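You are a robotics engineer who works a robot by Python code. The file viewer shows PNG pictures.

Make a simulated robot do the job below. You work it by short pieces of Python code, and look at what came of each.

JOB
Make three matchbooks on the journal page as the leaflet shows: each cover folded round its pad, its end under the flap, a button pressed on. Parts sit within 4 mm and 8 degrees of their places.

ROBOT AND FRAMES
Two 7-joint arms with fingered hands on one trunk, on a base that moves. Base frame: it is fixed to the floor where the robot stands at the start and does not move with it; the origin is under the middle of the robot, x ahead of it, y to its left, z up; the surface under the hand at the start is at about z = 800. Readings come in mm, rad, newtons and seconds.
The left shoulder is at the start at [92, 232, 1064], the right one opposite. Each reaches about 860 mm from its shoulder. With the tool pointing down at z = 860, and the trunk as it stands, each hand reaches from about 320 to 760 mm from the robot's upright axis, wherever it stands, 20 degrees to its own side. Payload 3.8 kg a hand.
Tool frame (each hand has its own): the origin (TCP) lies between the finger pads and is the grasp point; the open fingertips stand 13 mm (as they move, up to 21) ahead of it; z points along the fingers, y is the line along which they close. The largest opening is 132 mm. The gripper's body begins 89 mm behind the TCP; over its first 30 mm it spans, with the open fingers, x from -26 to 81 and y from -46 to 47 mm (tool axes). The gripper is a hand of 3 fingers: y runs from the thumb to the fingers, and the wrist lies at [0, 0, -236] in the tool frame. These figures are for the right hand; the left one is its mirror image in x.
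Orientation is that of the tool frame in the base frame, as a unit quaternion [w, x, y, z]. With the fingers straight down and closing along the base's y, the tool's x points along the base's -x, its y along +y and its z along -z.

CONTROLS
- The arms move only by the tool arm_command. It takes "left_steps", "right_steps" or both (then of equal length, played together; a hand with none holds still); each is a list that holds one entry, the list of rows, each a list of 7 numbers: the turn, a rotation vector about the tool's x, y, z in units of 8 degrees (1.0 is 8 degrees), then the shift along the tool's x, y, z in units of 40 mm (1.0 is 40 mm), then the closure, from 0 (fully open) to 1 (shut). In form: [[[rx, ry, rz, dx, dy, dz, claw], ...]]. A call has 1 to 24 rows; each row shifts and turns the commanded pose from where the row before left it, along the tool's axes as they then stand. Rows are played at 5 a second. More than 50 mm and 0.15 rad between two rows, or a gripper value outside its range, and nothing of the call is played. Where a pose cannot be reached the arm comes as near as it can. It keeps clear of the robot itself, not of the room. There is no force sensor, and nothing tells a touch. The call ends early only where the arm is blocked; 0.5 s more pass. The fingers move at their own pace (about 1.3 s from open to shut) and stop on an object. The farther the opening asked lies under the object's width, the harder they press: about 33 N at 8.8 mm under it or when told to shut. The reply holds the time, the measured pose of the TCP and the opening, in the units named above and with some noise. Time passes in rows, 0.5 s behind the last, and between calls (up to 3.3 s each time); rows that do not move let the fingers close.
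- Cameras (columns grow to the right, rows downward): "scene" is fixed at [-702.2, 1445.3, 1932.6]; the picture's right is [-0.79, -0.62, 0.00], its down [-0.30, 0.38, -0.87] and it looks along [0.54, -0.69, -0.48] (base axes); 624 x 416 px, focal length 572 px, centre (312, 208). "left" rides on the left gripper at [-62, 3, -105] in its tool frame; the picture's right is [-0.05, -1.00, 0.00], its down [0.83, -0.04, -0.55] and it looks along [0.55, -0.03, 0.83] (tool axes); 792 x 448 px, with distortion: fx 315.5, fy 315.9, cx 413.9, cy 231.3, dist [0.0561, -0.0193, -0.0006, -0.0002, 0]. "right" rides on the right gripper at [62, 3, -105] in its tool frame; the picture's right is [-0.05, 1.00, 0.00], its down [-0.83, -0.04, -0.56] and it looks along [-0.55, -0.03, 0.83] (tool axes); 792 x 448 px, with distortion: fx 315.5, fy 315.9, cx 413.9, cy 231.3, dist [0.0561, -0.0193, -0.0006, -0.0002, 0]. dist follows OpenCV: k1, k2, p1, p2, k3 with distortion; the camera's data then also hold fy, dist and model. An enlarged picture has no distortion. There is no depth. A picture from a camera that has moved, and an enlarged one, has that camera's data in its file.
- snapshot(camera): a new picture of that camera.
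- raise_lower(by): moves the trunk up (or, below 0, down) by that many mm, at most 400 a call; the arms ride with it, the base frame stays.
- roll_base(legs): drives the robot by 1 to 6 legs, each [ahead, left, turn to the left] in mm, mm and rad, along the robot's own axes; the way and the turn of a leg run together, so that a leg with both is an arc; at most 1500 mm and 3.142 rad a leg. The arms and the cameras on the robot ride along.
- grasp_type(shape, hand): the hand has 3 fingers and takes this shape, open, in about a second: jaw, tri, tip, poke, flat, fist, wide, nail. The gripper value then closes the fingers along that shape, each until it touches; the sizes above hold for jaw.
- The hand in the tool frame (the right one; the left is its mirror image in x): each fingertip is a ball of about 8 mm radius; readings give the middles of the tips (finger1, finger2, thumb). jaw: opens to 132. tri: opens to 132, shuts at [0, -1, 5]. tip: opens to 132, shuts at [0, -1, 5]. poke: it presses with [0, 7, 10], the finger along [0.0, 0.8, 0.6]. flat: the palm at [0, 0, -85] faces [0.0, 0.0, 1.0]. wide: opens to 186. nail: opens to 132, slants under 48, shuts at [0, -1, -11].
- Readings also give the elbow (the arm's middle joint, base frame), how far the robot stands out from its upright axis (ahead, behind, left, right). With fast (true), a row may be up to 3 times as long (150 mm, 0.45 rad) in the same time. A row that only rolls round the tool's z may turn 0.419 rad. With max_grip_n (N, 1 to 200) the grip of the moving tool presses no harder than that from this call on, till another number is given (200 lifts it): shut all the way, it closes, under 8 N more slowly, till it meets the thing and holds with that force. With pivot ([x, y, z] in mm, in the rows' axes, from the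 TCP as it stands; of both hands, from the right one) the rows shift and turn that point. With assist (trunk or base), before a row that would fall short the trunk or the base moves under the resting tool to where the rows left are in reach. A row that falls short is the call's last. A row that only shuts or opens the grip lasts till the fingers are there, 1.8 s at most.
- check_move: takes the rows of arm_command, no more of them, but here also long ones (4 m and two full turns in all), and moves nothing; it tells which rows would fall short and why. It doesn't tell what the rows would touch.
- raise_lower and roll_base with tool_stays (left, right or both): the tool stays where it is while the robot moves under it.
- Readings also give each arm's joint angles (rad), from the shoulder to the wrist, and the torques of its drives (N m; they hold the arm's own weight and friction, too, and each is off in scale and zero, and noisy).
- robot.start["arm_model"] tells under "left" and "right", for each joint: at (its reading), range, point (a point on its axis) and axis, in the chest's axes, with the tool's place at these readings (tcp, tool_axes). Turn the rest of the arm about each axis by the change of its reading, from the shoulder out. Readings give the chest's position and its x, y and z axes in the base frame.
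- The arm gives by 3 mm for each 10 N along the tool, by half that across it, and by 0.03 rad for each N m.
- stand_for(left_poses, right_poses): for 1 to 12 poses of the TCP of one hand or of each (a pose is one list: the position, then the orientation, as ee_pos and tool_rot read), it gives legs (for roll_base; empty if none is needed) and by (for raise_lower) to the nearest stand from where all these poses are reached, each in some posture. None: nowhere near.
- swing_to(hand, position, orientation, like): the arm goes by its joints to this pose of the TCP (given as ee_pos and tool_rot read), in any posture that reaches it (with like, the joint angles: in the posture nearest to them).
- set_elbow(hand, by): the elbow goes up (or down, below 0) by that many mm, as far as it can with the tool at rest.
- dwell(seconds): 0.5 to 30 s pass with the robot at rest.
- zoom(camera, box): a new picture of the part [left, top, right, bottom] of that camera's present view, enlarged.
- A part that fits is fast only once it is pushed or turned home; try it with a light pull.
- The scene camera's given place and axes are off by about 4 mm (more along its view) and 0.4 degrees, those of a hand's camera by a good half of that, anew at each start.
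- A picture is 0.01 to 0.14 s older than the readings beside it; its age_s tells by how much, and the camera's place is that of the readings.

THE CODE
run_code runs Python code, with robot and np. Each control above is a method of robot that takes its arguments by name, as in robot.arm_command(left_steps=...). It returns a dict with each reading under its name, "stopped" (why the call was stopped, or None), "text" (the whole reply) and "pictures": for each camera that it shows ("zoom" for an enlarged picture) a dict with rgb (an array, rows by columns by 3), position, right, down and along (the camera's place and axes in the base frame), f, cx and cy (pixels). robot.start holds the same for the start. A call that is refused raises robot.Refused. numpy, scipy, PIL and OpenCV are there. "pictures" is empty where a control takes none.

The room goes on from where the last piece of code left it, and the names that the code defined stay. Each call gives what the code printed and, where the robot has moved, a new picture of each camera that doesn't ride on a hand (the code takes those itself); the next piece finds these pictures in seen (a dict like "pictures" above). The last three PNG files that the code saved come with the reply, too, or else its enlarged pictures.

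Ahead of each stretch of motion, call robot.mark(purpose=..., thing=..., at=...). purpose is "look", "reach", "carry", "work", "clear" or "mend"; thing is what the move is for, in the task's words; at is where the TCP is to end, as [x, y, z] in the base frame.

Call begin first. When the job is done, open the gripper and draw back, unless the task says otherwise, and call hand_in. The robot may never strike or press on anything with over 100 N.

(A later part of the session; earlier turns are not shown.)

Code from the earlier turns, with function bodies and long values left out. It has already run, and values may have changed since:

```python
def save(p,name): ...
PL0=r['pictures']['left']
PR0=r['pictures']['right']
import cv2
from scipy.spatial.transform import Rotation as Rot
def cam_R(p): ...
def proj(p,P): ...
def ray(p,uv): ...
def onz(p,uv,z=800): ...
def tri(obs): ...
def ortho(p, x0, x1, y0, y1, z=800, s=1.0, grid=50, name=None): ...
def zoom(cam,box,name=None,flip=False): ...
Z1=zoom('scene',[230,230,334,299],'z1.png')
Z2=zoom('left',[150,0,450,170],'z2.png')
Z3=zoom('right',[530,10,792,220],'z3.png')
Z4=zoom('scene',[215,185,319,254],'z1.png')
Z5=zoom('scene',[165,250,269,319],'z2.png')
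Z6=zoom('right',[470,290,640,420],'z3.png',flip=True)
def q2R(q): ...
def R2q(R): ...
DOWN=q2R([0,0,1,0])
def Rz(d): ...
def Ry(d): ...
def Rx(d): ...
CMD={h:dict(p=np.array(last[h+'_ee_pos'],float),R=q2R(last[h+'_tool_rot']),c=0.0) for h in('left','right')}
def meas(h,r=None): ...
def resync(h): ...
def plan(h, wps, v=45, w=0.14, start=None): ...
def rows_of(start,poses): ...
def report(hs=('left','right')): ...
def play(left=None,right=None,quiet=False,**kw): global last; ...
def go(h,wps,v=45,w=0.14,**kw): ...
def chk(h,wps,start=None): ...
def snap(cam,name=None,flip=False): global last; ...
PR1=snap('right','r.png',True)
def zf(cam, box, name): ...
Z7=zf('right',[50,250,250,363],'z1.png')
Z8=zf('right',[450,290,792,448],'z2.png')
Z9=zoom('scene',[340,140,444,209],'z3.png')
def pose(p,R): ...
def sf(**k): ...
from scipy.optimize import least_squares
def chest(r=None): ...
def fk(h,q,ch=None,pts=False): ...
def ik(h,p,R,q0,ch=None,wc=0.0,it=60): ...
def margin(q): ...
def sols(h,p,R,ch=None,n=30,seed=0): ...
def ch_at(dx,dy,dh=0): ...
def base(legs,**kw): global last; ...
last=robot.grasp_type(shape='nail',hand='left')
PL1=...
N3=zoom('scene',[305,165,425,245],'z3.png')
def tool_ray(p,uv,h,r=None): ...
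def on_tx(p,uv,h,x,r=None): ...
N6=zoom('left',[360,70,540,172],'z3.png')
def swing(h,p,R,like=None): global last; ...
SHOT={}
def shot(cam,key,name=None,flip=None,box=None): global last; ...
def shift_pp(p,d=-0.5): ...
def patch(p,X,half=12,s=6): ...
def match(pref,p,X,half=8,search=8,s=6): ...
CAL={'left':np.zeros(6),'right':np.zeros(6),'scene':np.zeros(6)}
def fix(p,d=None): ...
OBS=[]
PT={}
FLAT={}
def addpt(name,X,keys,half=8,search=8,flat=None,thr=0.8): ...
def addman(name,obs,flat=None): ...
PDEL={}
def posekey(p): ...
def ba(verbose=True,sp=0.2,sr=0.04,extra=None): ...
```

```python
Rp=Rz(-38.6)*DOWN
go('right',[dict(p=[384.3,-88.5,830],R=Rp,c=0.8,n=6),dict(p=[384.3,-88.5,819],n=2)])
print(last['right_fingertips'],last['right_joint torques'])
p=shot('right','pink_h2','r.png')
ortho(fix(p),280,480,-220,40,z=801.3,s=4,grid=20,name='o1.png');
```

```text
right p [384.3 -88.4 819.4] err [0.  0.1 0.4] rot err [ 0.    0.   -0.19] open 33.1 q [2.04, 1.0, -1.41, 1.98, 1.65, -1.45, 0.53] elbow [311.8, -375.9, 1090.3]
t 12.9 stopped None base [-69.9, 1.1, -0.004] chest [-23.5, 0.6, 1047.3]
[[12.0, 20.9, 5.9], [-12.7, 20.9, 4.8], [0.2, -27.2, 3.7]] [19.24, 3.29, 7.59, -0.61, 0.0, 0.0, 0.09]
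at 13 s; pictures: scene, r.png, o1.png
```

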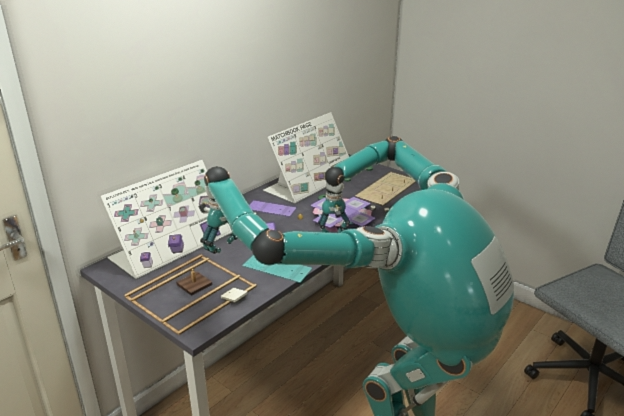

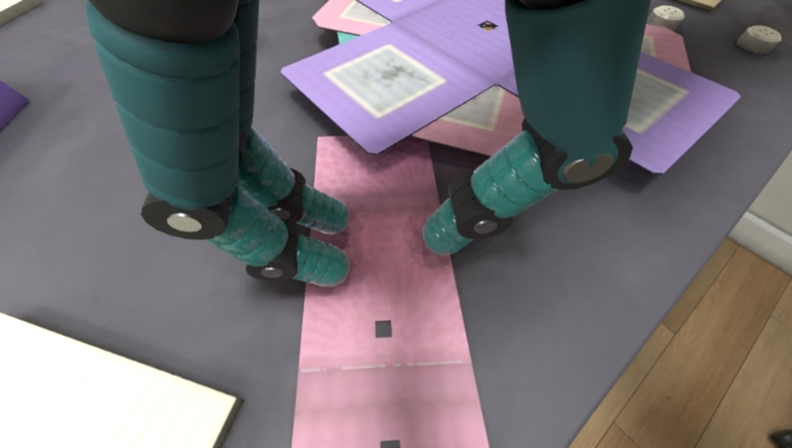

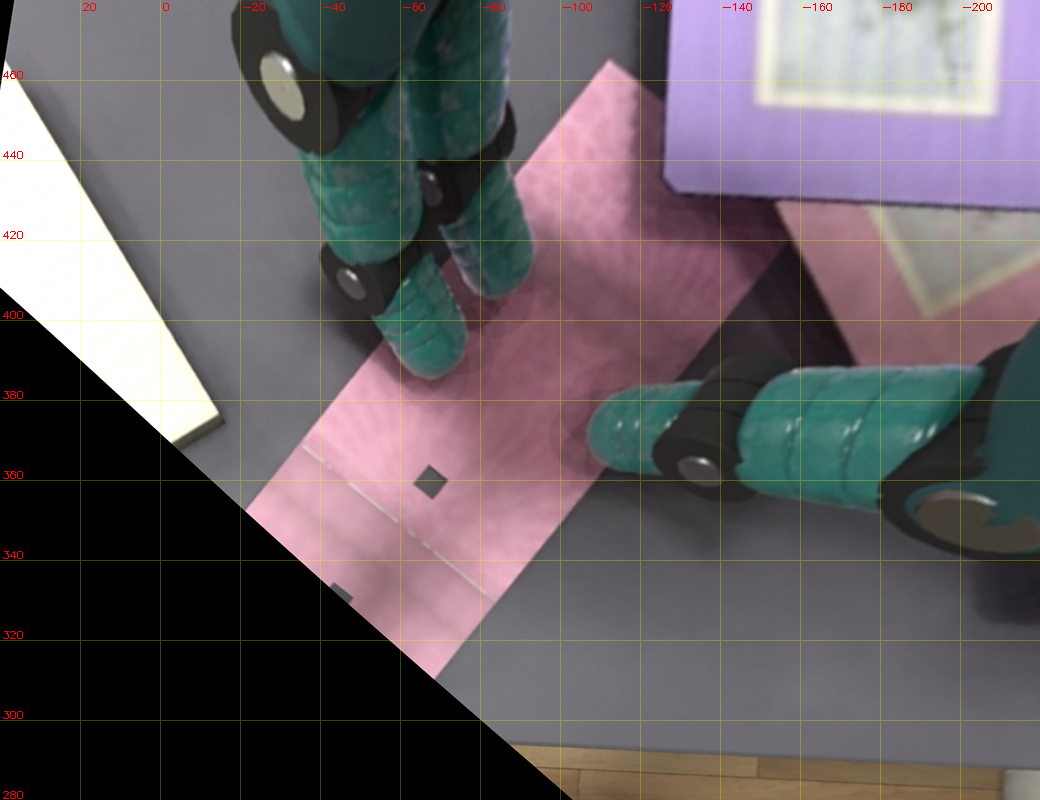

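```python
def addobs(name,k,ref=None,half=8,search=6,thr=0.85):
    ref=ref or [o[1] for o in OBS if o[0]==name][0]
    uv=[o[2] for o in OBS if o[0]==name and o[1]==ref][0]
    pr=fix(SHOT[ref]); X=onz(pr,uv,PT[name][2]); p=fix(SHOT[k])
    Y,sc=match(pr,p,X,half,search)
    if Y is not None and sc>thr:
        OBS[:]=[o for o in OBS if not(o[0]==name and o[1]==k)]
        OBS.append((name,k,proj(p,Y))); print(name,k,np.round((Y-X)[:2],2),round(float(sc),2))
    else: print(name,k,'none',sc)
OBS[:]=[o for o in OBS if o[0] not in('lp_c',)]
shot('right','pink_h2z',box=[792-480,448-380,792-290,448-273])
shot('right','pink_h2b',box=[792-520,448-160,792-270,448-15])
addobs('pk_hole','pink_h2z')
for n in('b5','b6','b7','b8'): addobs(n,'pink_h2b')
addpt('pk_c3',[464.5,-112,801.3],['pink_h2b','pink_hover'],flat='card',half=5)
s=ba()
```

```text
pk_hole pink_h2z [ 0.48 -0.38] 0.98
b5 pink_h2b [ 3.07 -1.46] 0.99
b6 pink_h2b [ 3.26 -2.44] 0.99
b7 pink_h2b [ 2.51 -1.16] 0.97
b8 pink_h2b [ 2.41 -2.1 ] 0.98
pk_c3: pink_hover [-1.8  1.1] 0.99 | 
left [ 1.65  0.79 -2.27  0.08  0.01  0.06] +- [1.16 1.28 0.99 0.18 0.16 0.08]
right [ 1.24 -0.38 -3.26  0.13 -0.22 -0.21] +- [0.72 0.78 0.66 0.07 0.08 0.08]
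scene [ 0.  0. -0.  0. -0.  0.] +- [4.  4.  8.  0.4 0.4 0.4]
plane card 803.44 +- 0.93
plane page 805.07 +- 17.17
cost 14.261410531448131 n 67
left [ 434.8    7.6 1187.8] [-0.03  0.02  0.01  0.    0.01  0.  ]
left [ 492.4  436.7 1097. ] [ 0.04 -0.01 -0.03 -0.   -0.01  0.  ]
right [ 271.9 -283.  1105.3] [-0.01  0.16 -0.19  0.06 -0.01 -0.02]
right [ 291.7 -298.  1071.6] [ 0.11 -0.11  0.01 -0.03 -0.02 -0.01]
right [337.5 -47.1 925.9] [-0.01 -0.25  0.35 -0.05  0.   -0.01]
right [337.9 -48.4 996.4] [-0.08  0.18 -0.13  0.03  0.02  0.03]
at 13 s; pictures: 068_zoom.png, 069_zoom.png
```

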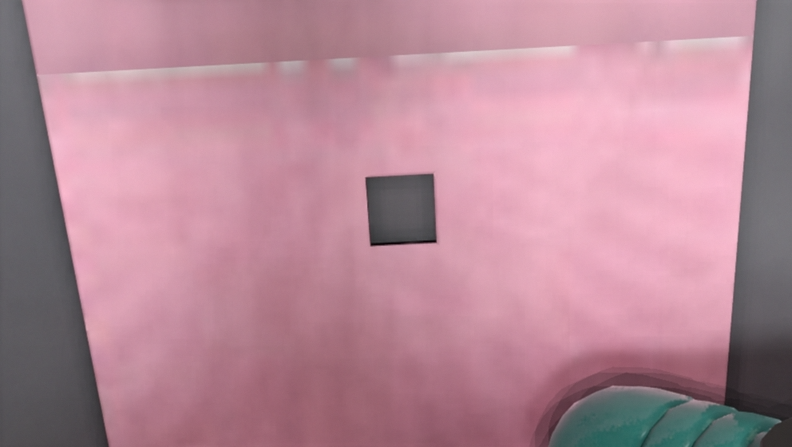

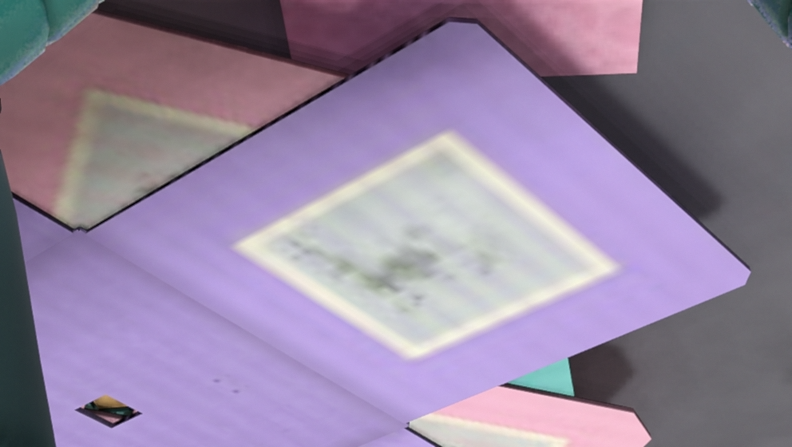

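```python
def tips(h,r=None):
    r=r or last; p,R=meas(h,r); return p+R.apply(np.array(r[h+'_fingertips']))
def level(h,R):
    f=np.array(last[h+'_fingertips']); n=np.cross(f[1]-f[0],f[2]-f[0]); n/=np.linalg.norm(n); n*=np.sign(n[2])
    ax=np.cross(n,[0,0,1.]); return R*Rot.from_rotvec(ax)
def st(h):
    p,R=meas(h); print('cmd',CMD[h]['p'],'err',p-CMD[h]['p'],'tq',last[h+'_joint torques'],'tips',last[h+'_fingertips'],'tipz',tips(h)[:,2],'open',last[h+'_opening'])
P0=np.array([384.3,-88.5,0])+Rp.apply([0,3,0])
Rl=level('right',Rp); print(np.degrees((Rp.inv()*Rl).as_rotvec()))
robot.mark(purpose='work',thing='press on the pink cover and slide it over the table edge',at=[313,-72,814])
go('right',[dict(p=P0+[0,0,818],R=Rl,c=0.84,n=2)],quiet=True); st('right')
go('right',[dict(p=P0+[0,0,816])],quiet=True); st('right')
go('right',[dict(p=P0+[0,0,814.5])],quiet=True); st('right')
```

```text
[-1.99  2.55  0.  ]
cmd [386.17 -86.16 818.  ] err [0.23 0.16 2.  ] tq [18.52, 2.87, 7.51, -0.82, 0.02, 0.05, 0.07] tips [[11.8, 18.0, 4.9], [-11.2, 18.2, 5.7], [0.5, -19.6, 3.8]] tipz [816.28 814.42 815.55] open 20.8
cmd [386.17 -86.16 816.  ] err [ 0.83 -0.14  1.  ] tq [18.81, 2.39, 7.08, -1.01, 0.1, 0.01, 0.06] tips [[11.8, 18.0, 4.9], [-11.2, 18.2, 5.7], [0.2, -18.8, 3.7]] tipz [813.23 811.4  812.7 ] open 20.1
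cmd [386.17 -86.16 814.5 ] err [ 0.93 -0.04  2.3 ] tq [17.01, 2.09, 6.23, -0.9, -0.03, 0.19, 0.05] tips [[11.8, 18.0, 4.9], [-11.2, 18.2, 5.7], [0.2, -18.8, 3.7]] tipz [813.03 811.19 812.5 ] open 20.3
at 15 s; pictures: scene
```

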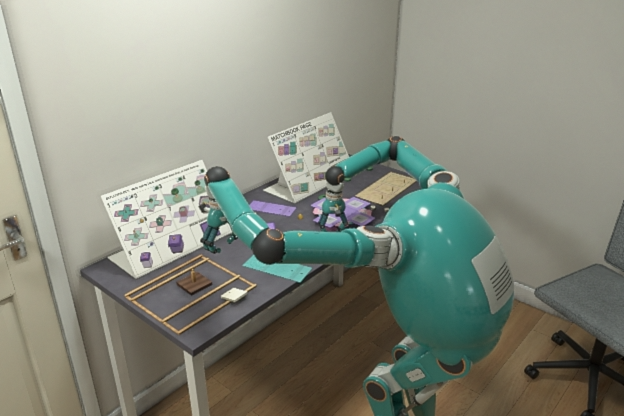

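```python
Rl=level('right',Rp); print(np.degrees((Rp.inv()*Rl).as_rotvec()))
dl=Rp.inv()*Rl
go('right',[dict(p=P0+[0,0,813.8],R=Rl,n=2)],quiet=True); st('right')
go('right',[dict(p=[352,-74,813.8],R=Rz(-24)*DOWN*dl,n=5)],quiet=True); st('right')
p=shot('right','pink_d1','r.png')
ortho(fix(p),260,460,-200,40,z=803.3,s=4,grid=20,name='o1.png');
```

```text
[-2.49 -1.97  0.  ]
cmd [386.17 -86.16 813.8 ] err [-0.17  1.16  2.6 ] tq [17.0, 2.74, 5.45, -1.11, -0.44, -0.01, 0.02] tips [[11.8, 18.0, 4.9], [-11.2, 18.2, 5.7], [-0.6, -19.5, 3.6]] tipz [811.96 811.84 811.96] open 21.3
cmd [352.  -74.  813.8] err [ 0.4 -0.1  3.3] tq [13.79, 2.09, 4.63, 0.06, 0.55, 0.27, 0.06] tips [[11.8, 18.0, 4.9], [-11.2, 18.2, 5.7], [-0.3, -19.0, 4.1]] tipz [812.47 812.52 812.29] open 19.8
at 17 s; pictures: scene, r.png, o1.png
```

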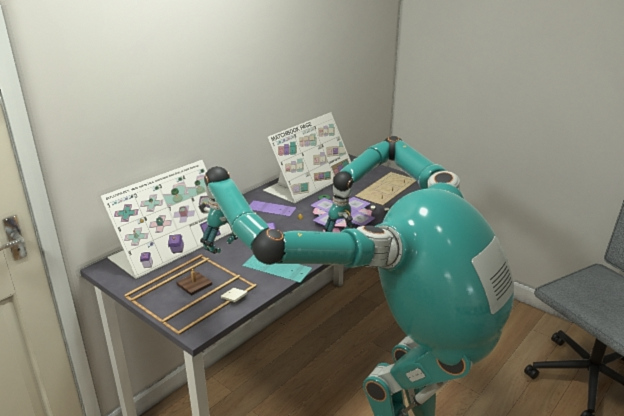

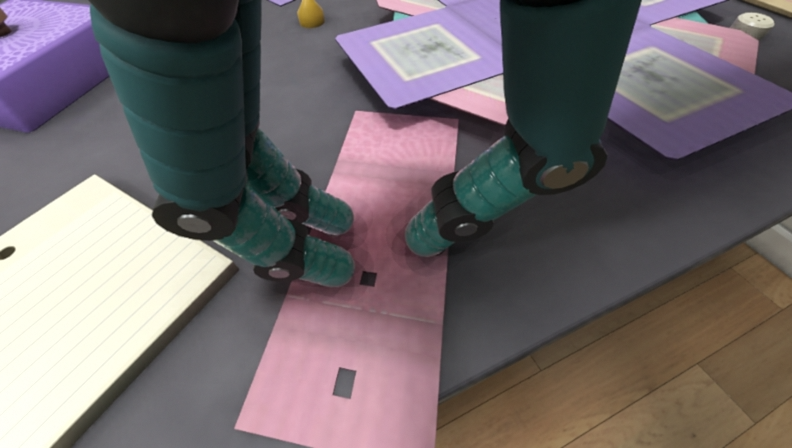

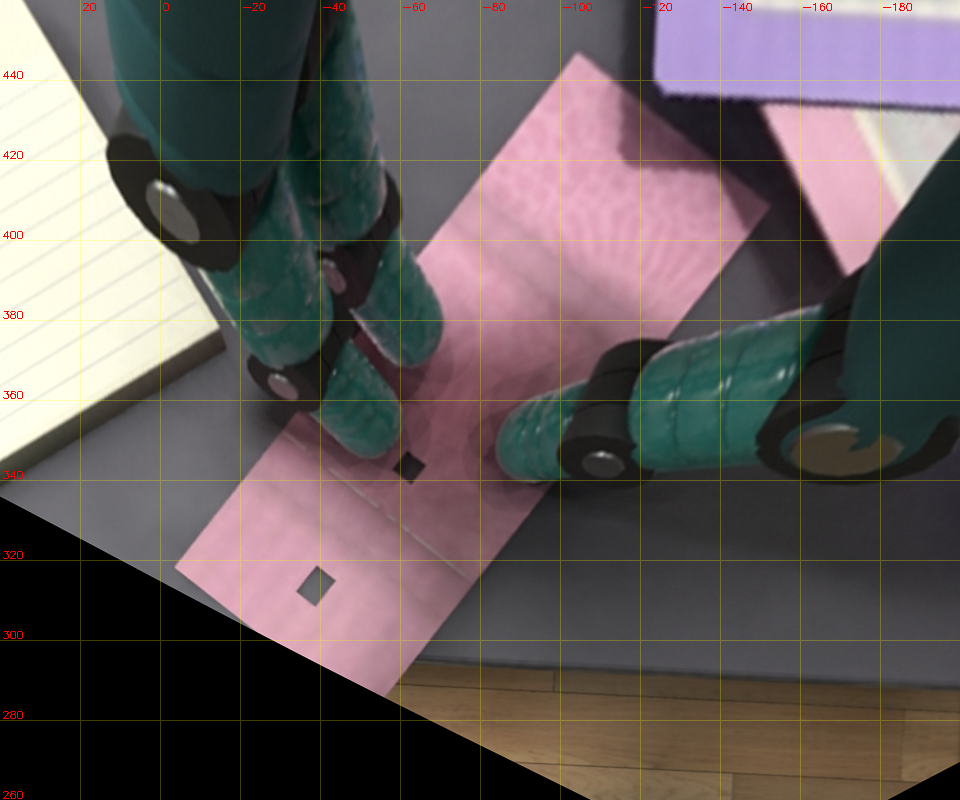

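```python
robot.mark(purpose='reach',thing='small pad (open the fingers for it)',at=[430,430,990])
go('left',[dict(c=0.5,n=2,cnow=True)],quiet=True); print(last['left_opening'],last['left_fingertips'])
p=shot('left','l_nail66','l.png')
N7=shot('left','l_nail66z','z1.png',box=[470,180,690,304])
shot('right','pink_d1z','z2.png',box=[792-620,448-290,792-380,448-154]);
```

```text
66.0 [[-11.6, 41.4, 1.0], [12.2, 40.8, 1.8], [0.6, -42.3, -0.5]]
at 18 s; pictures: scene, l.png, z1.png, z2.png
```

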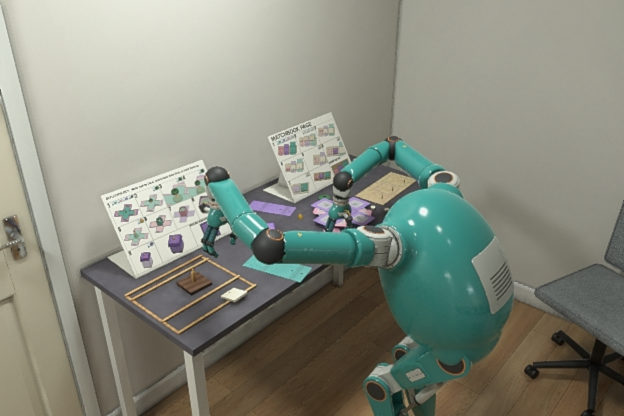

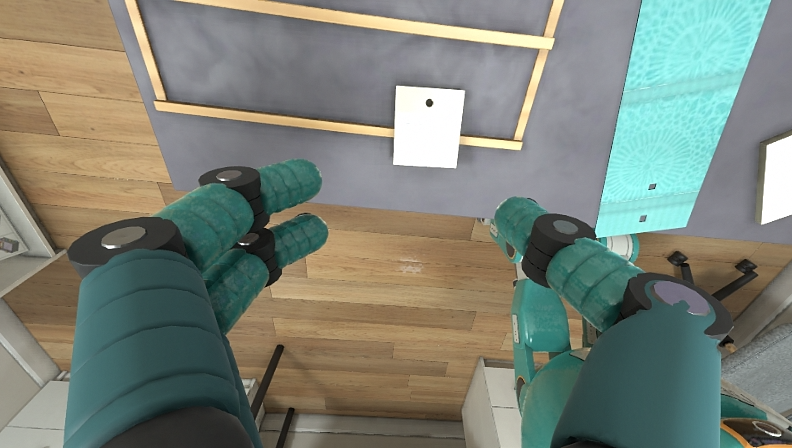

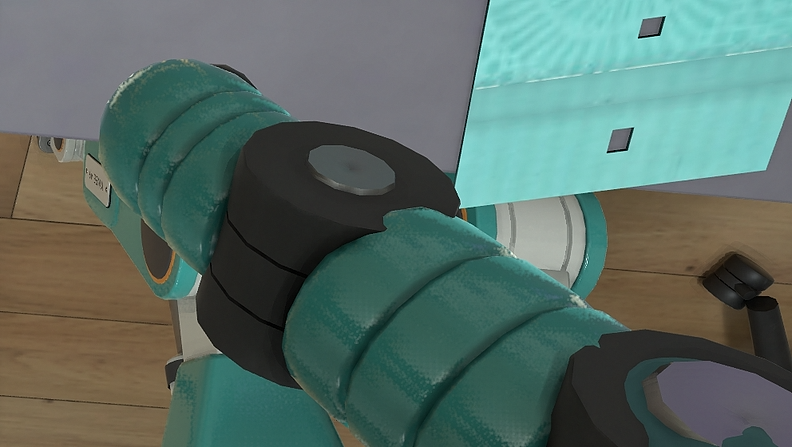

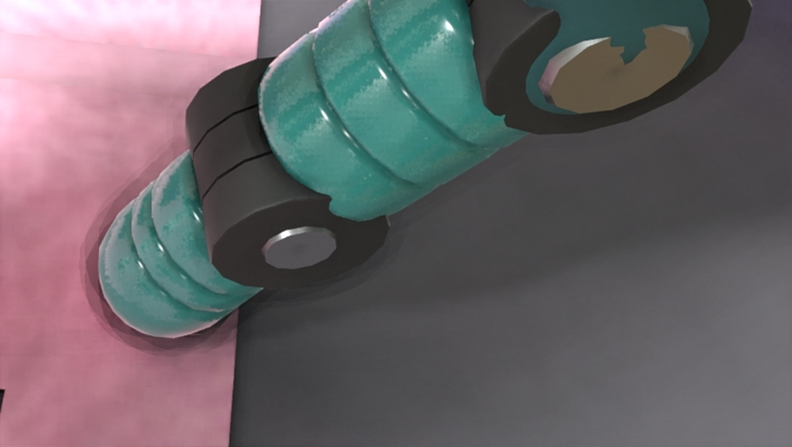

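```python
def tray(p,uv):
    q=fix(p); o=p['tR'].inv().apply(q['position']-p['tp']); d=p['tR'].inv().apply(ray(q,uv)); return o,d
def ontx(p,uv,x):
    o,d=tray(p,uv); return o+d*(x-o[0])/d[0]
def fl(uv): return (791-uv[0],447-uv[1])
for xo in(10,11,12):
    print('xo',xo)
    print(' nail66 thumb cap',ontx(N7,(352,168),0.6-xo),'tip (0.6,-42.3,-0.5); finger cap',ontx(SHOT['l_nail66'],(229,175),-11.6-xo),'tip(41.4,1)')
    print(' jaw20 thumb cap',ontx(SHOT['pink_d1'],fl((466,230)),xo),'tip (-19,4.1); finger',ontx(SHOT['pink_d1'],fl((278,272)),11.8+xo),'tip (18,4.9)')
    print(' jaw33 thumb cap',ontx(SHOT['pink_h2'],fl((484,226)),xo),'tip (-27.2,3.7); finger',ontx(SHOT['pink_h2'],fl((273,272)),12+xo),'tip (20.9,5.9)')
    print(' jaw132 thumb cap',ontx(SHOT['pink_hover'],fl((594,221)),xo-0.7),'tip (-74.9,3.6); finger',ontx(SHOT['pink_hover'],fl((152,271)),11.3+xo),'tip (73.8,5)')
```

```text
xo 10
 nail66 thumb cap [ -9.4  -48.09 -22.88] tip (0.6,-42.3,-0.5); finger cap [-21.6   54.72 -22.87] tip(41.4,1)
 jaw20 thumb cap [ 10.   -27.84 -14.43] tip (-19,4.1); finger [ 21.8   34.31 -14.22] tip (18,4.9)
 jaw33 thumb cap [ 10.   -33.86 -18.99] tip (-27.2,3.7); finger [ 22.    34.99 -17.22] tip (20.9,5.9)
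 jaw132 thumb cap [  9.3  -70.48 -18.86] tip (-74.9,3.6); finger [ 21.3   67.59 -21.98] tip (73.8,5)
xo 11
 nail66 thumb cap [-10.4  -47.12 -24.51] tip (0.6,-42.3,-0.5); finger cap [-22.6   53.46 -24.99] tip(41.4,1)
 jaw20 thumb cap [ 11.   -27.25 -16.11] tip (-19,4.1); finger [ 22.8   33.62 -16.36] tip (18,4.9)
 jaw33 thumb cap [ 11.   -33.16 -20.65] tip (-27.2,3.7); finger [ 23.    34.26 -19.39] tip (20.9,5.9)
 jaw132 thumb cap [ 10.3  -69.12 -20.5 ] tip (-74.9,3.6); finger [ 22.3   66.09 -24.01] tip (73.8,5)
xo 12
 nail66 thumb cap [-11.4  -46.15 -26.13] tip (0.6,-42.3,-0.5); finger cap [-23.6  52.2 -27.1] tip(41.4,1)
 jaw20 thumb cap [ 12.   -26.66 -17.79] tip (-19,4.1); finger [ 23.8   32.93 -18.5 ] tip (18,4.9)
 jaw33 thumb cap [ 12.   -32.46 -22.3 ] tip (-27.2,3.7); finger [ 24.    33.54 -21.55] tip (20.9,5.9)
 jaw132 thumb cap [ 11.3  -67.77 -22.14] tip (-74.9,3.6); finger [ 23.3   64.59 -26.03] tip (73.8,5)
at 18 s; pictures: none, as the robot has not moved
```

```python
robot.mark(purpose='mend',thing='pink cover: set the fingertips along its length',at=[357,-73,816])
Rq=Rz(-128)*DOWN
wp=[dict(p=[353,-74,826],n=1),dict(p=[357,-73,828],R=Rz(-75)*DOWN,c=0.65,w=0.148),dict(p=[357,-73,821],R=Rq,c=0.44,w=0.148)]
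t=chk('right',wp); print(t)
if 'every row' in t:
    go('right',wp); st('right')
    p=shot('right','pink_d2','r.png')
    ortho(fix(p),260,460,-200,40,z=803.3,s=4,grid=20,name='o1.png')
```

```text
every row is in reach
right fingertips at the last pose, as now bent (base frame): [[378.0, -74.0, 816.0], [364.0, -93.0, 816.0], [341.0, -61.0, 817.0]]
right p [357.5 -73.  820.9] err [ 0.5  0.  -0.1] rot err [-0.15  0.05 -0.05] open 73.1 q [2.1, 0.98, -1.48, 2.06, 1.67, -1.4, 2.19] elbow [315.7, -363.8, 1106.7]
t 21.6 stopped None base [-69.9, 1.1, -0.004] chest [-25.1, 0.2, 1049.5]
cmd [357. -73. 821.] err [ 0.5  0.  -0.1] tq [19.47, 2.3, 7.42, -1.17, 0.06, -0.09, -0.02] tips [[12.1, 44.2, 5.9], [-11.9, 43.7, 6.5], [0.1, -46.1, 4.3]] tipz [815.01 814.47 816.56] open 73.1
at 22 s; pictures: scene, r.png, o1.png
```

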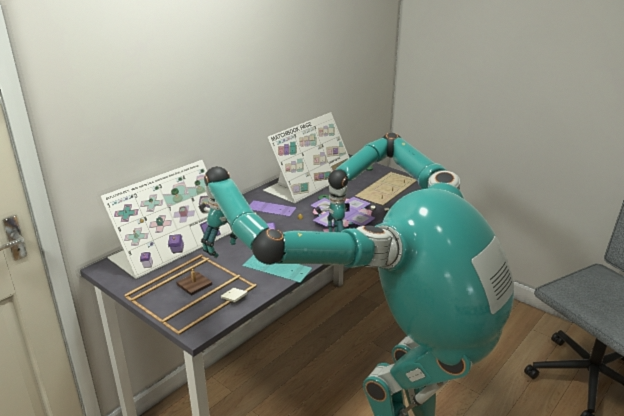

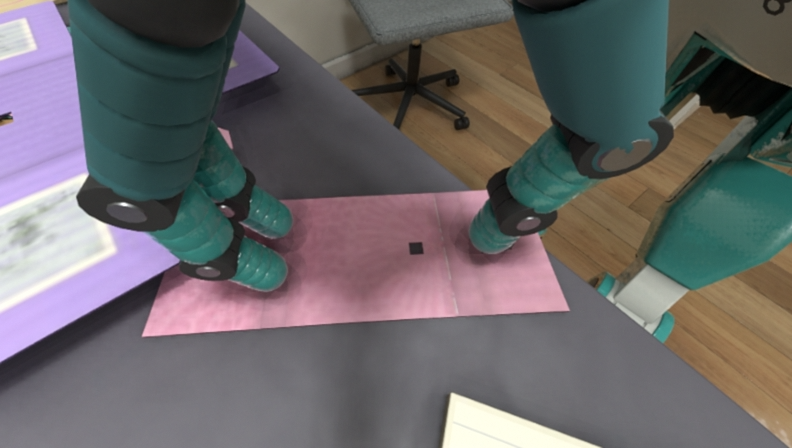

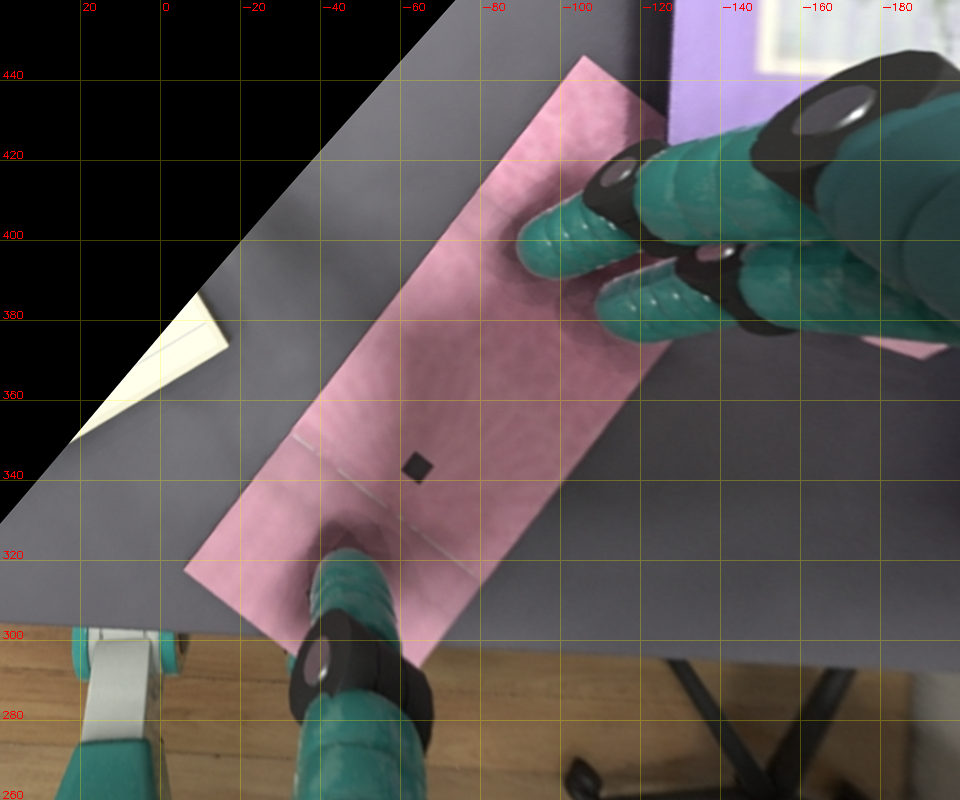

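```python
shot('right','pink_d2z',box=[792-590,448-350,792-270,448-169])
addpt('pk2_hole',[343,-64,803.3],['pink_d2z','pink_d1'],flat='card',half=6)
addpt('pk2_c1',[317.5,-6,803.3],['pink_d2z','pink_d1'],flat='card',half=5)
addpt('pk2_c3',[446,-105.5,803.3],['pink_d2','pink_d1'],flat='card',half=5)
addpt('lp_c',[373,-9,811],['pink_d2','pink_hover','Z2'],half=3,thr=0.9)
s=ba(); print(PT['pk2_hole'],PT['pk2_c1'],PT['pk2_c3'],PT['lp_c'])
Rl=level('right',Rq); dl=Rq.inv()*Rl; print(np.degrees(dl.as_rotvec()))
robot.mark(purpose='work',thing='turn the pink cover and slide it over the table edge',at=[300,-72,816])
go('right',[dict(p=[357,-73,815.2],R=Rl,n=3)],quiet=True); st('right')
```

```text
pk2_hole: pink_d1 [0.3 2. ] 0.86 | 
pk2_c1: pink_d1 [1.1 2.1] 0.86 | 
pk2_c3: pink_d1 [0.7 1.6] 0.99 | 
lp_c: pink_hover [-1.3  1.2] 0.99 | Z2 [ 0.3 -0.5] 0.99 | 
left [ 1.33  2.13 -2.71  0.07 -0.04  0.07] +- [1.08 1.22 0.92 0.18 0.14 0.08]
right [-0.02 -0.27 -3.64  0.13 -0.36 -0.27] +- [0.27 0.51 0.57 0.06 0.07 0.06]
scene [ 0. -0. -0.  0.  0. -0.] +- [4.  4.  8.  0.4 0.4 0.4]
plane card 804.46 +- 0.87
plane page 812.57 +- 15.28
cost 33.98004317661297 n 76
left [ 434.8    7.6 1187.8] [-0.01  0.   -0.   -0.    0.01  0.  ]
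left [ 492.4  436.7 1097. ] [ 0.02  0.01 -0.02  0.   -0.01 -0.  ]
right [ 271.9 -283.  1105.3] [ 0.01  0.04 -0.33  0.02 -0.03 -0.01]
right [291.3 -47.5 918.9] [-0.24  0.08  0.09  0.01  0.01  0.03]
right [ 291.7 -298.  1071.6] [ 0.15 -0.12  0.01 -0.03 -0.01 -0.02]
right [337.5 -47.1 925.9] [ 0.16 -0.18  0.28 -0.04 -0.01 -0.01]
right [337.9 -48.4 996.4] [-0.02  0.21 -0.11  0.03  0.03  0.04]
right [397.3 -25.  925.6] [-0.07 -0.02  0.01  0.    0.01 -0.03]
  res lp_c Z2 [-3.96  0.41]
[342.56 -62.98 804.38] [317.7   -5.36 804.56] [ 445.13 -104.43  804.45] [371.72  -7.92 808.6 ]
[-1.21 -1.46  0.  ]
cmd [357.  -73.  815.2] err [-0.8 -1.   0.6] tq [19.15, 3.14, 7.0, -0.69, -0.12, -0.07, 0.12] tips [[12.1, 44.2, 5.9], [-11.9, 43.7, 6.5], [0.1, -46.1, 4.3]] tipz [810.58 810.61 810.46] open 73.5
at 23 s; pictures: scene, 087_zoom.png
```

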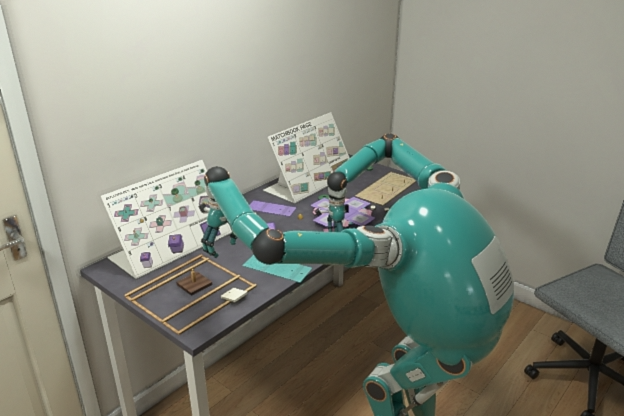

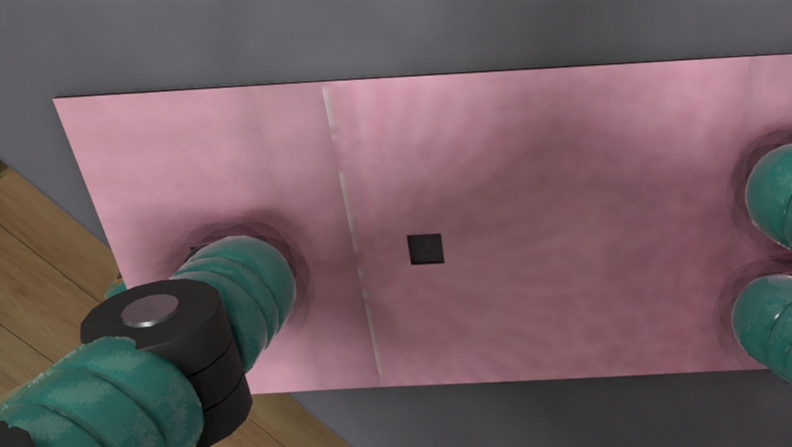

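```python
go('right',[dict(p=[357,-73,813.9])],quiet=True); st('right')
if meas('right')[0][2]-CMD['right']['p'][2]<1.1:
    go('right',[dict(p=[357,-73,812.7])],quiet=True); st('right')
```

```text
cmd [357.  -73.  813.9] err [-0.9 -0.9  1.6] tq [16.48, 2.65, 6.21, -1.04, -0.14, 0.09, 0.01] tips [[12.1, 44.2, 5.9], [-11.9, 43.7, 6.5], [0.1, -46.1, 4.3]] tipz [810.21 810.22 810.24] open 73.4
at 23 s; pictures: scene
```

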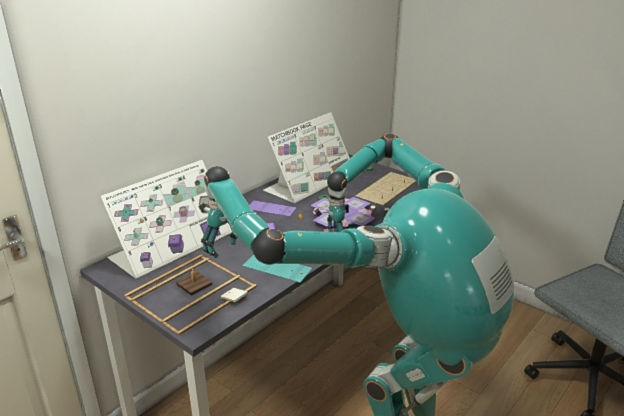

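```python
go('right',[dict(p=[348,-73,814.0],R=Rz(-93)*DOWN*dl,n=6)],quiet=True); st('right')
p=shot('right','pink_d3','r.png')
ortho(fix(p),240,460,-200,40,z=804,s=4,grid=20,name='o1.png');
```

```text
cmd [348. -73. 814.] err [-1.4 -1.   1.3] tq [16.87, 2.92, 6.46, -0.85, -0.05, -0.2, -0.03] tips [[12.6, 45.3, 5.6], [-11.9, 43.7, 6.5], [0.1, -46.1, 4.3]] tipz [810.06 809.75 810.32] open 73.2
at 25 s; pictures: scene, r.png, o1.png
```

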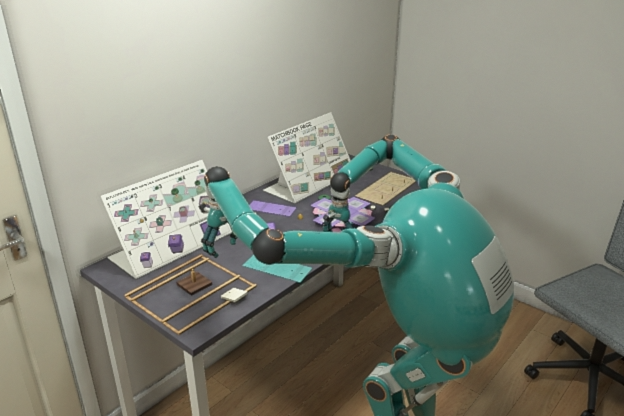

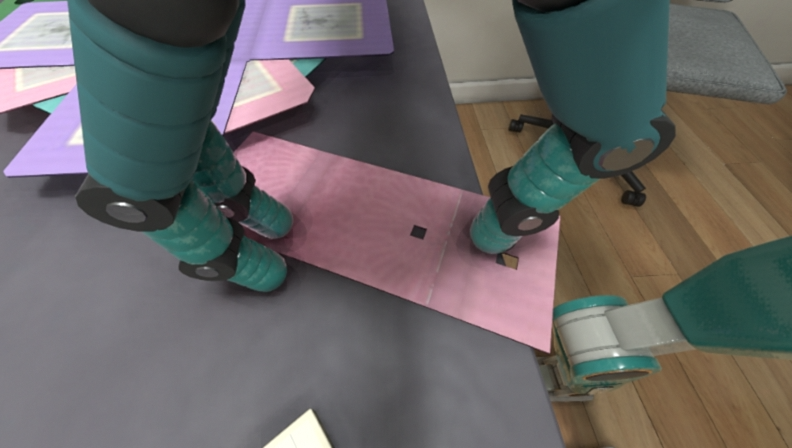

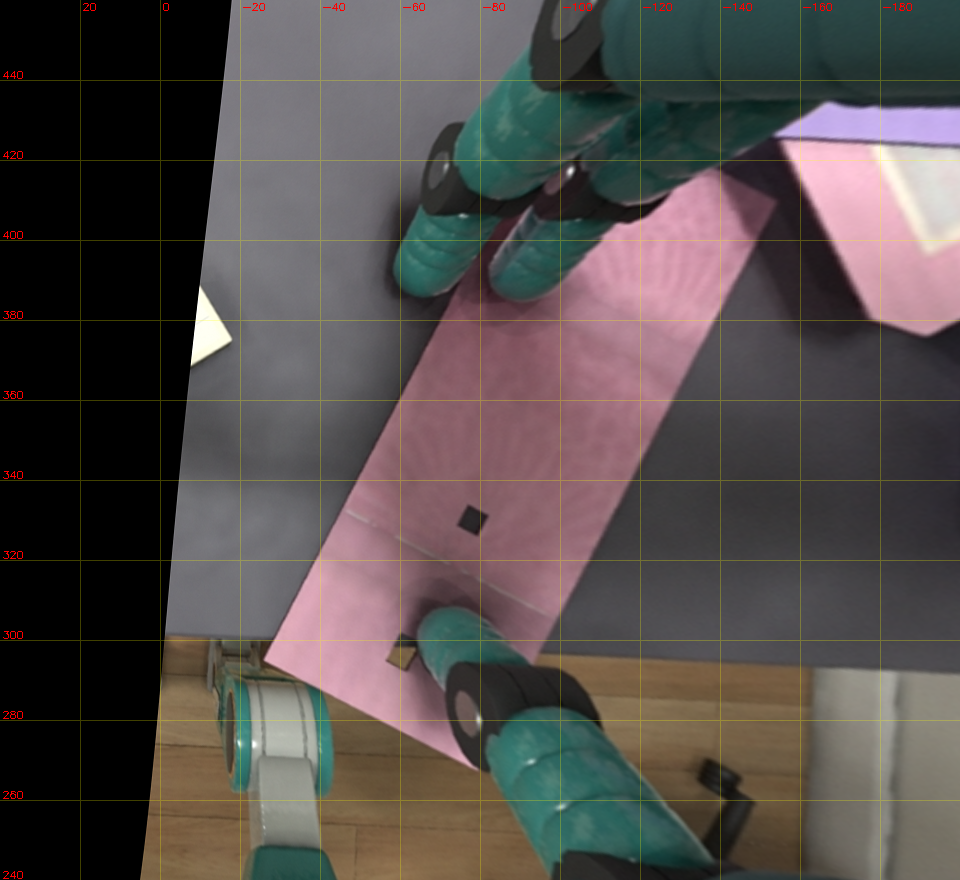

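```python
def arc(h,piv,axis,deg,n,start=None,shift=(0,0,0)):
    s=start or CMD[h]; out=[]; piv=np.array(piv,float)
    for i in range(1,n+1):
        Rr=Rot.from_rotvec(np.array(axis,float)*np.radians(deg)*i/n)
        out.append(dict(p=piv+Rr.apply(s['p']-piv)+np.array(shift)*i/n,R=Rr*s['R'],c=s['c']))
    return out
print(tips('right'))
piv=tips('right')[1]-(meas('right')[0]-CMD['right']['p'])
play(right=arc('right',piv,[0,0,1],28,5),quiet=True); st('right'); print(tips('right'))
p=shot('right','pink_d4','r.png')
ortho(fix(p),240,460,-220,20,z=804,s=4,grid=20,name='o1.png');
```

```text
[[392.56 -63.86 810.06]
 [389.72 -88.26 809.75]
 [300.63 -71.67 810.32]]
cmd [346.35 -94.91 814.  ] err [-1.75  0.11  2.5 ] tq [16.03, 2.89, 6.02, -1.02, -0.13, -0.13, -0.04] tips [[12.6, 45.3, 5.6], [-11.9, 43.7, 6.5], [0.1, -46.1, 4.3]] tipz [811.46 811.06 811.35] open 73.5
[[ 380.38  -64.2   811.46]
 [ 389.37  -87.06  811.06]
 [ 302.95 -114.37  811.35]]
at 26 s; pictures: scene, r.png, o1.png
```

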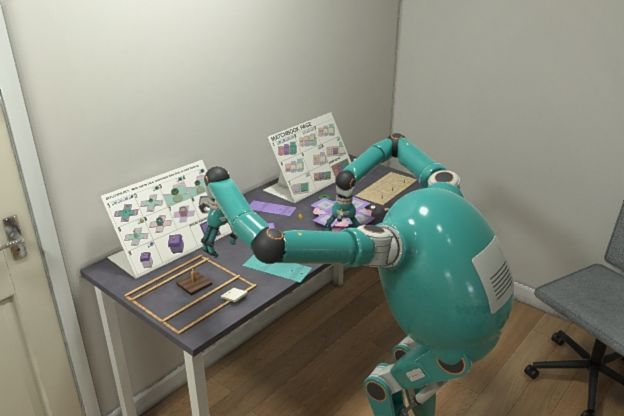

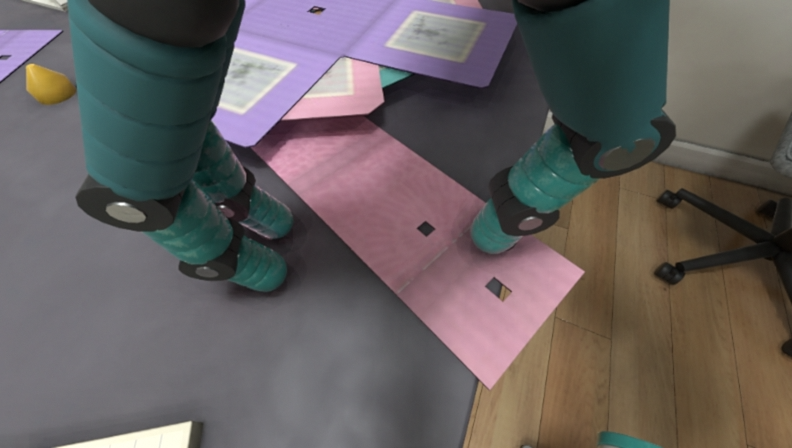

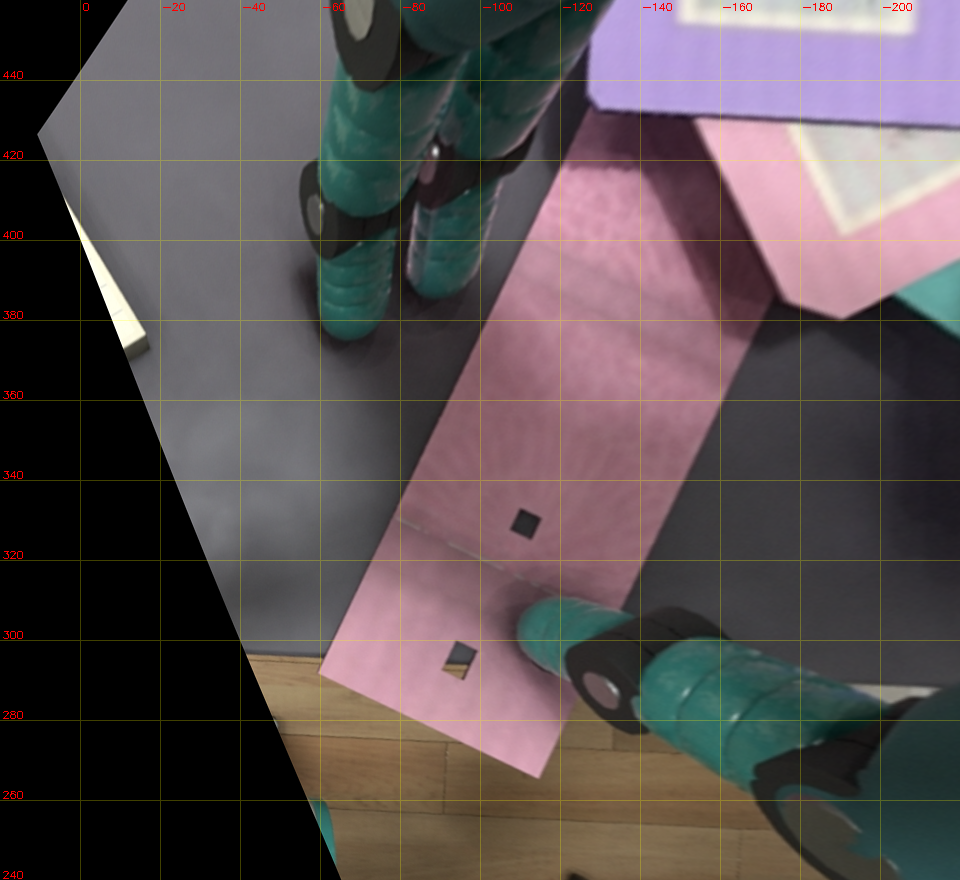

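```python
def tcp_for(h,i,P,R,f=None):
    f=np.array(last[h+'_fingertips'][i] if f is None else f); return np.array(P,float)-R.apply(f)
Rg=Rz(-25.5)*DOWN
Rt=Rg*Rx(-5)
print('tips rel',Rt.apply(np.array(last['right_fingertips'])))
A=tcp_for('right',2,[363,-127,809.2],Rt); B=tcp_for('right',2,[318,-91,809.2],Rt)
print(A,B)
robot.mark(purpose='mend',thing='pink cover: draw it over the table edge with the thumb',at=B.tolist())
wp=[dict(p=CMD['right']['p']+[0,0,14]),dict(p=A+[0,0,10],R=Rt,n=5),dict(p=A,n=2)]
t=chk('right',wp+[dict(p=B)]); print(t)
if 'every row' in t:
    go('right',wp,quiet=True); st('right')
    p=shot('right','pink_d5','r.png')
```

```text
tips rel [[  8.27  46.6   -1.63]
 [ 29.73  34.68  -2.67]
 [-19.7  -41.07  -8.3 ]]
[382.7  -85.93 817.5 ] [337.7  -49.93 817.5 ]
every row is in reach
right fingertips at the last pose, as now bent (base frame): [[346.0, -4.0, 817.0], [367.0, -15.0, 815.0], [318.0, -91.0, 810.0]]
cmd [382.7  -85.93 817.5 ] err [-0.9  -0.77  0.3 ] tq [17.95, 2.05, 6.34, -0.72, 0.27, 0.07, 0.13] tips [[12.6, 45.3, 5.6], [-11.9, 43.7, 6.5], [0.1, -46.1, 4.3]] tipz [816.12 815.02 809.58] open 73.6
at 28 s; pictures: scene, r.png
```

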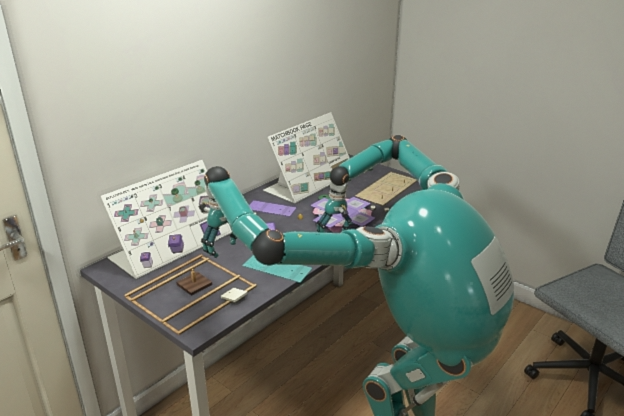

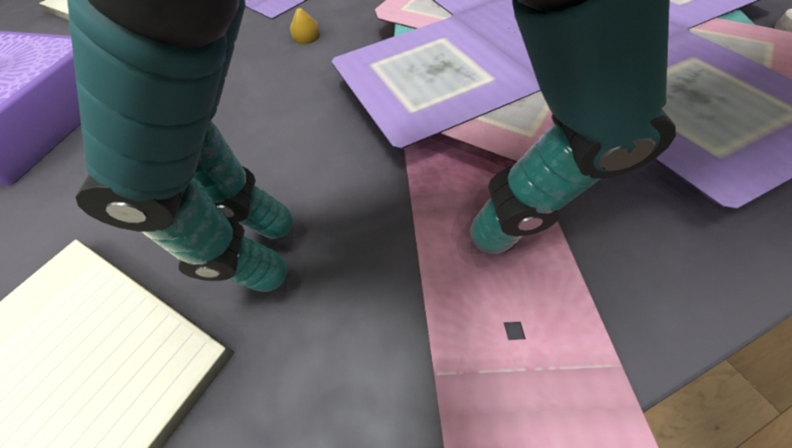

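```python
go('right',[dict(p=A+[0,0,-1.2])],quiet=True); st('right')
B=tcp_for('right',2,[318,-106,808.0],Rt)
go('right',[dict(p=B,n=3)],quiet=True); st('right'); print(tips('right'))
p=shot('right','pink_d6','r.png')
ortho(fix(p),200,420,-220,20,z=804,s=4,grid=20,name='o1.png');
```

```text
cmd [382.7  -85.93 816.3 ] err [-0.9  -0.57  1.2 ] tq [15.59, 2.04, 5.79, -0.96, -0.11, 0.2, 0.0] tips [[12.6, 45.3, 5.6], [-11.9, 43.7, 6.5], [0.1, -46.1, 4.3]] tipz [815.63 814.6  809.44] open 73.9
cmd [337.7  -64.93 816.3 ] err [ 1.4  -0.97  1.2 ] tq [14.85, 1.45, 5.21, -0.57, 0.37, 0.43, 0.1] tips [[12.6, 45.3, 5.6], [-11.9, 43.7, 6.5], [0.1, -46.1, 4.3]] tipz [815.34 814.4  809.68] open 73.5
[[ 347.13  -19.28  815.34]
 [ 368.65  -31.1   814.4 ]
 [ 319.59 -107.16  809.68]]
at 29 s; pictures: scene, r.png, o1.png
```

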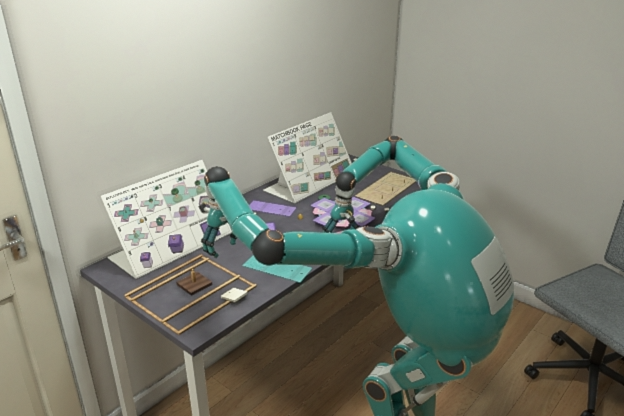

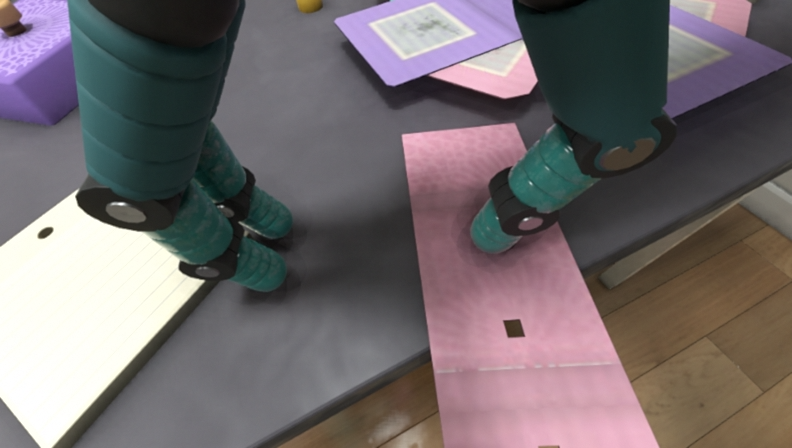

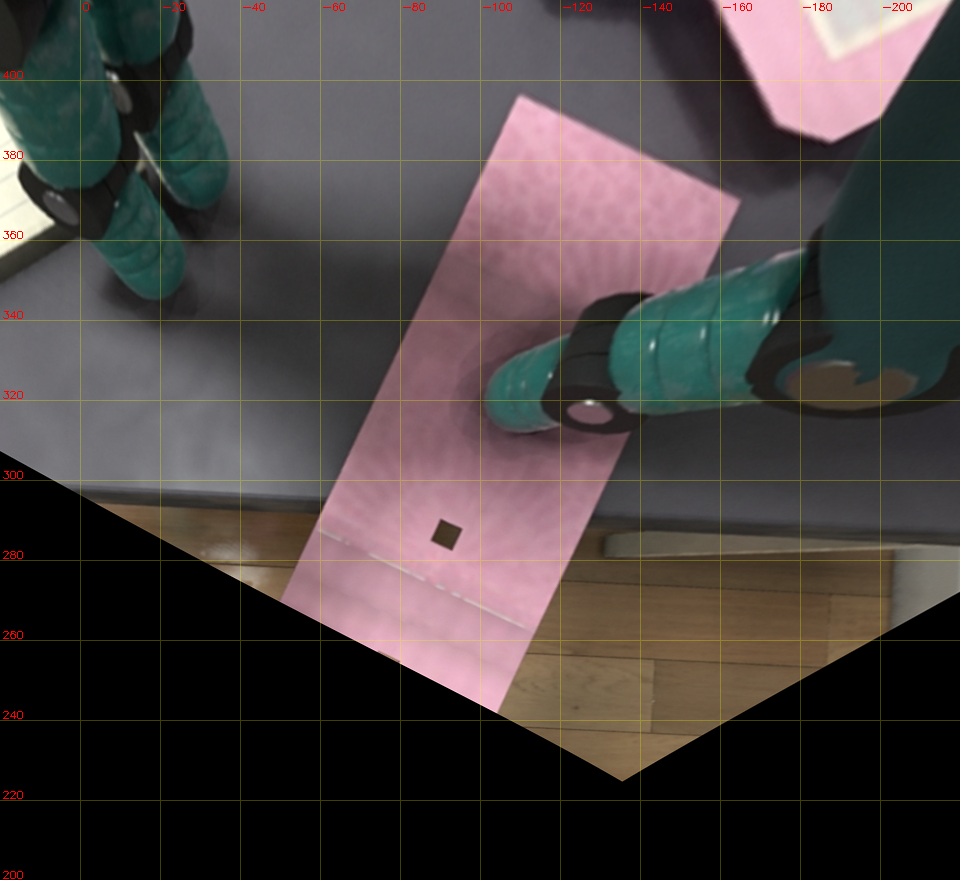

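```python
u=np.array([np.cos(np.radians(-25.3)),np.sin(np.radians(-25.3)),0])
G=np.array([286,-91.5,806.5])-7*u+(30-57)*u
Rg=Rz(-25.3)*DOWN
wp=[dict(p=B-7*u+[-1,0,0]),dict(p=B-7*u+[-1,0,12],n=2),dict(p=G+[0,0,22],R=Rg,n=3)]
t=chk('right',wp+[dict(p=G)]); print(t,G)
if 'every row' in t:
    go('right',wp[:1],quiet=True)
    robot.mark(purpose='reach',thing='pink cover: grip its sides where it overhangs',at=G.tolist())
    go('right',wp[1:]); st('right')
    p=shot('right','pink_g0','r.png')
    ortho(fix(p),200,420,-220,20,z=804,s=4,grid=20,name='o1.png');
```

```text
every row is in reach
right fingertips at the last pose, as now bent (base frame): [[263.0, -31.0, 802.0], [285.0, -42.0, 801.0], [235.0, -118.0, 803.0]] [255.26 -76.97 806.5 ]
right p [253.5 -75.7 828.1] err [-1.76  1.27 -0.4 ] rot err [-0.03 -0.11  0.01] open 73.6 q [2.1, 0.98, -1.41, 2.4, 1.65, -1.42, 0.75] elbow [312.4, -365.9, 1105.7]
t 31.6 stopped None base [-69.9, 1.1, -0.004] chest [-24.2, -0.6, 1048.8]
cmd [255.26 -76.97 828.5 ] err [-1.76  1.27 -0.4 ] tq [16.11, 2.03, 6.29, -1.05, 0.08, 0.01, -0.02] tips [[12.6, 45.3, 5.6], [-11.9, 43.7, 6.5], [0.1, -46.1, 4.3]] tipz [822.5  821.64 823.78] open 73.6
at 32 s; pictures: scene, r.png, o1.png
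```

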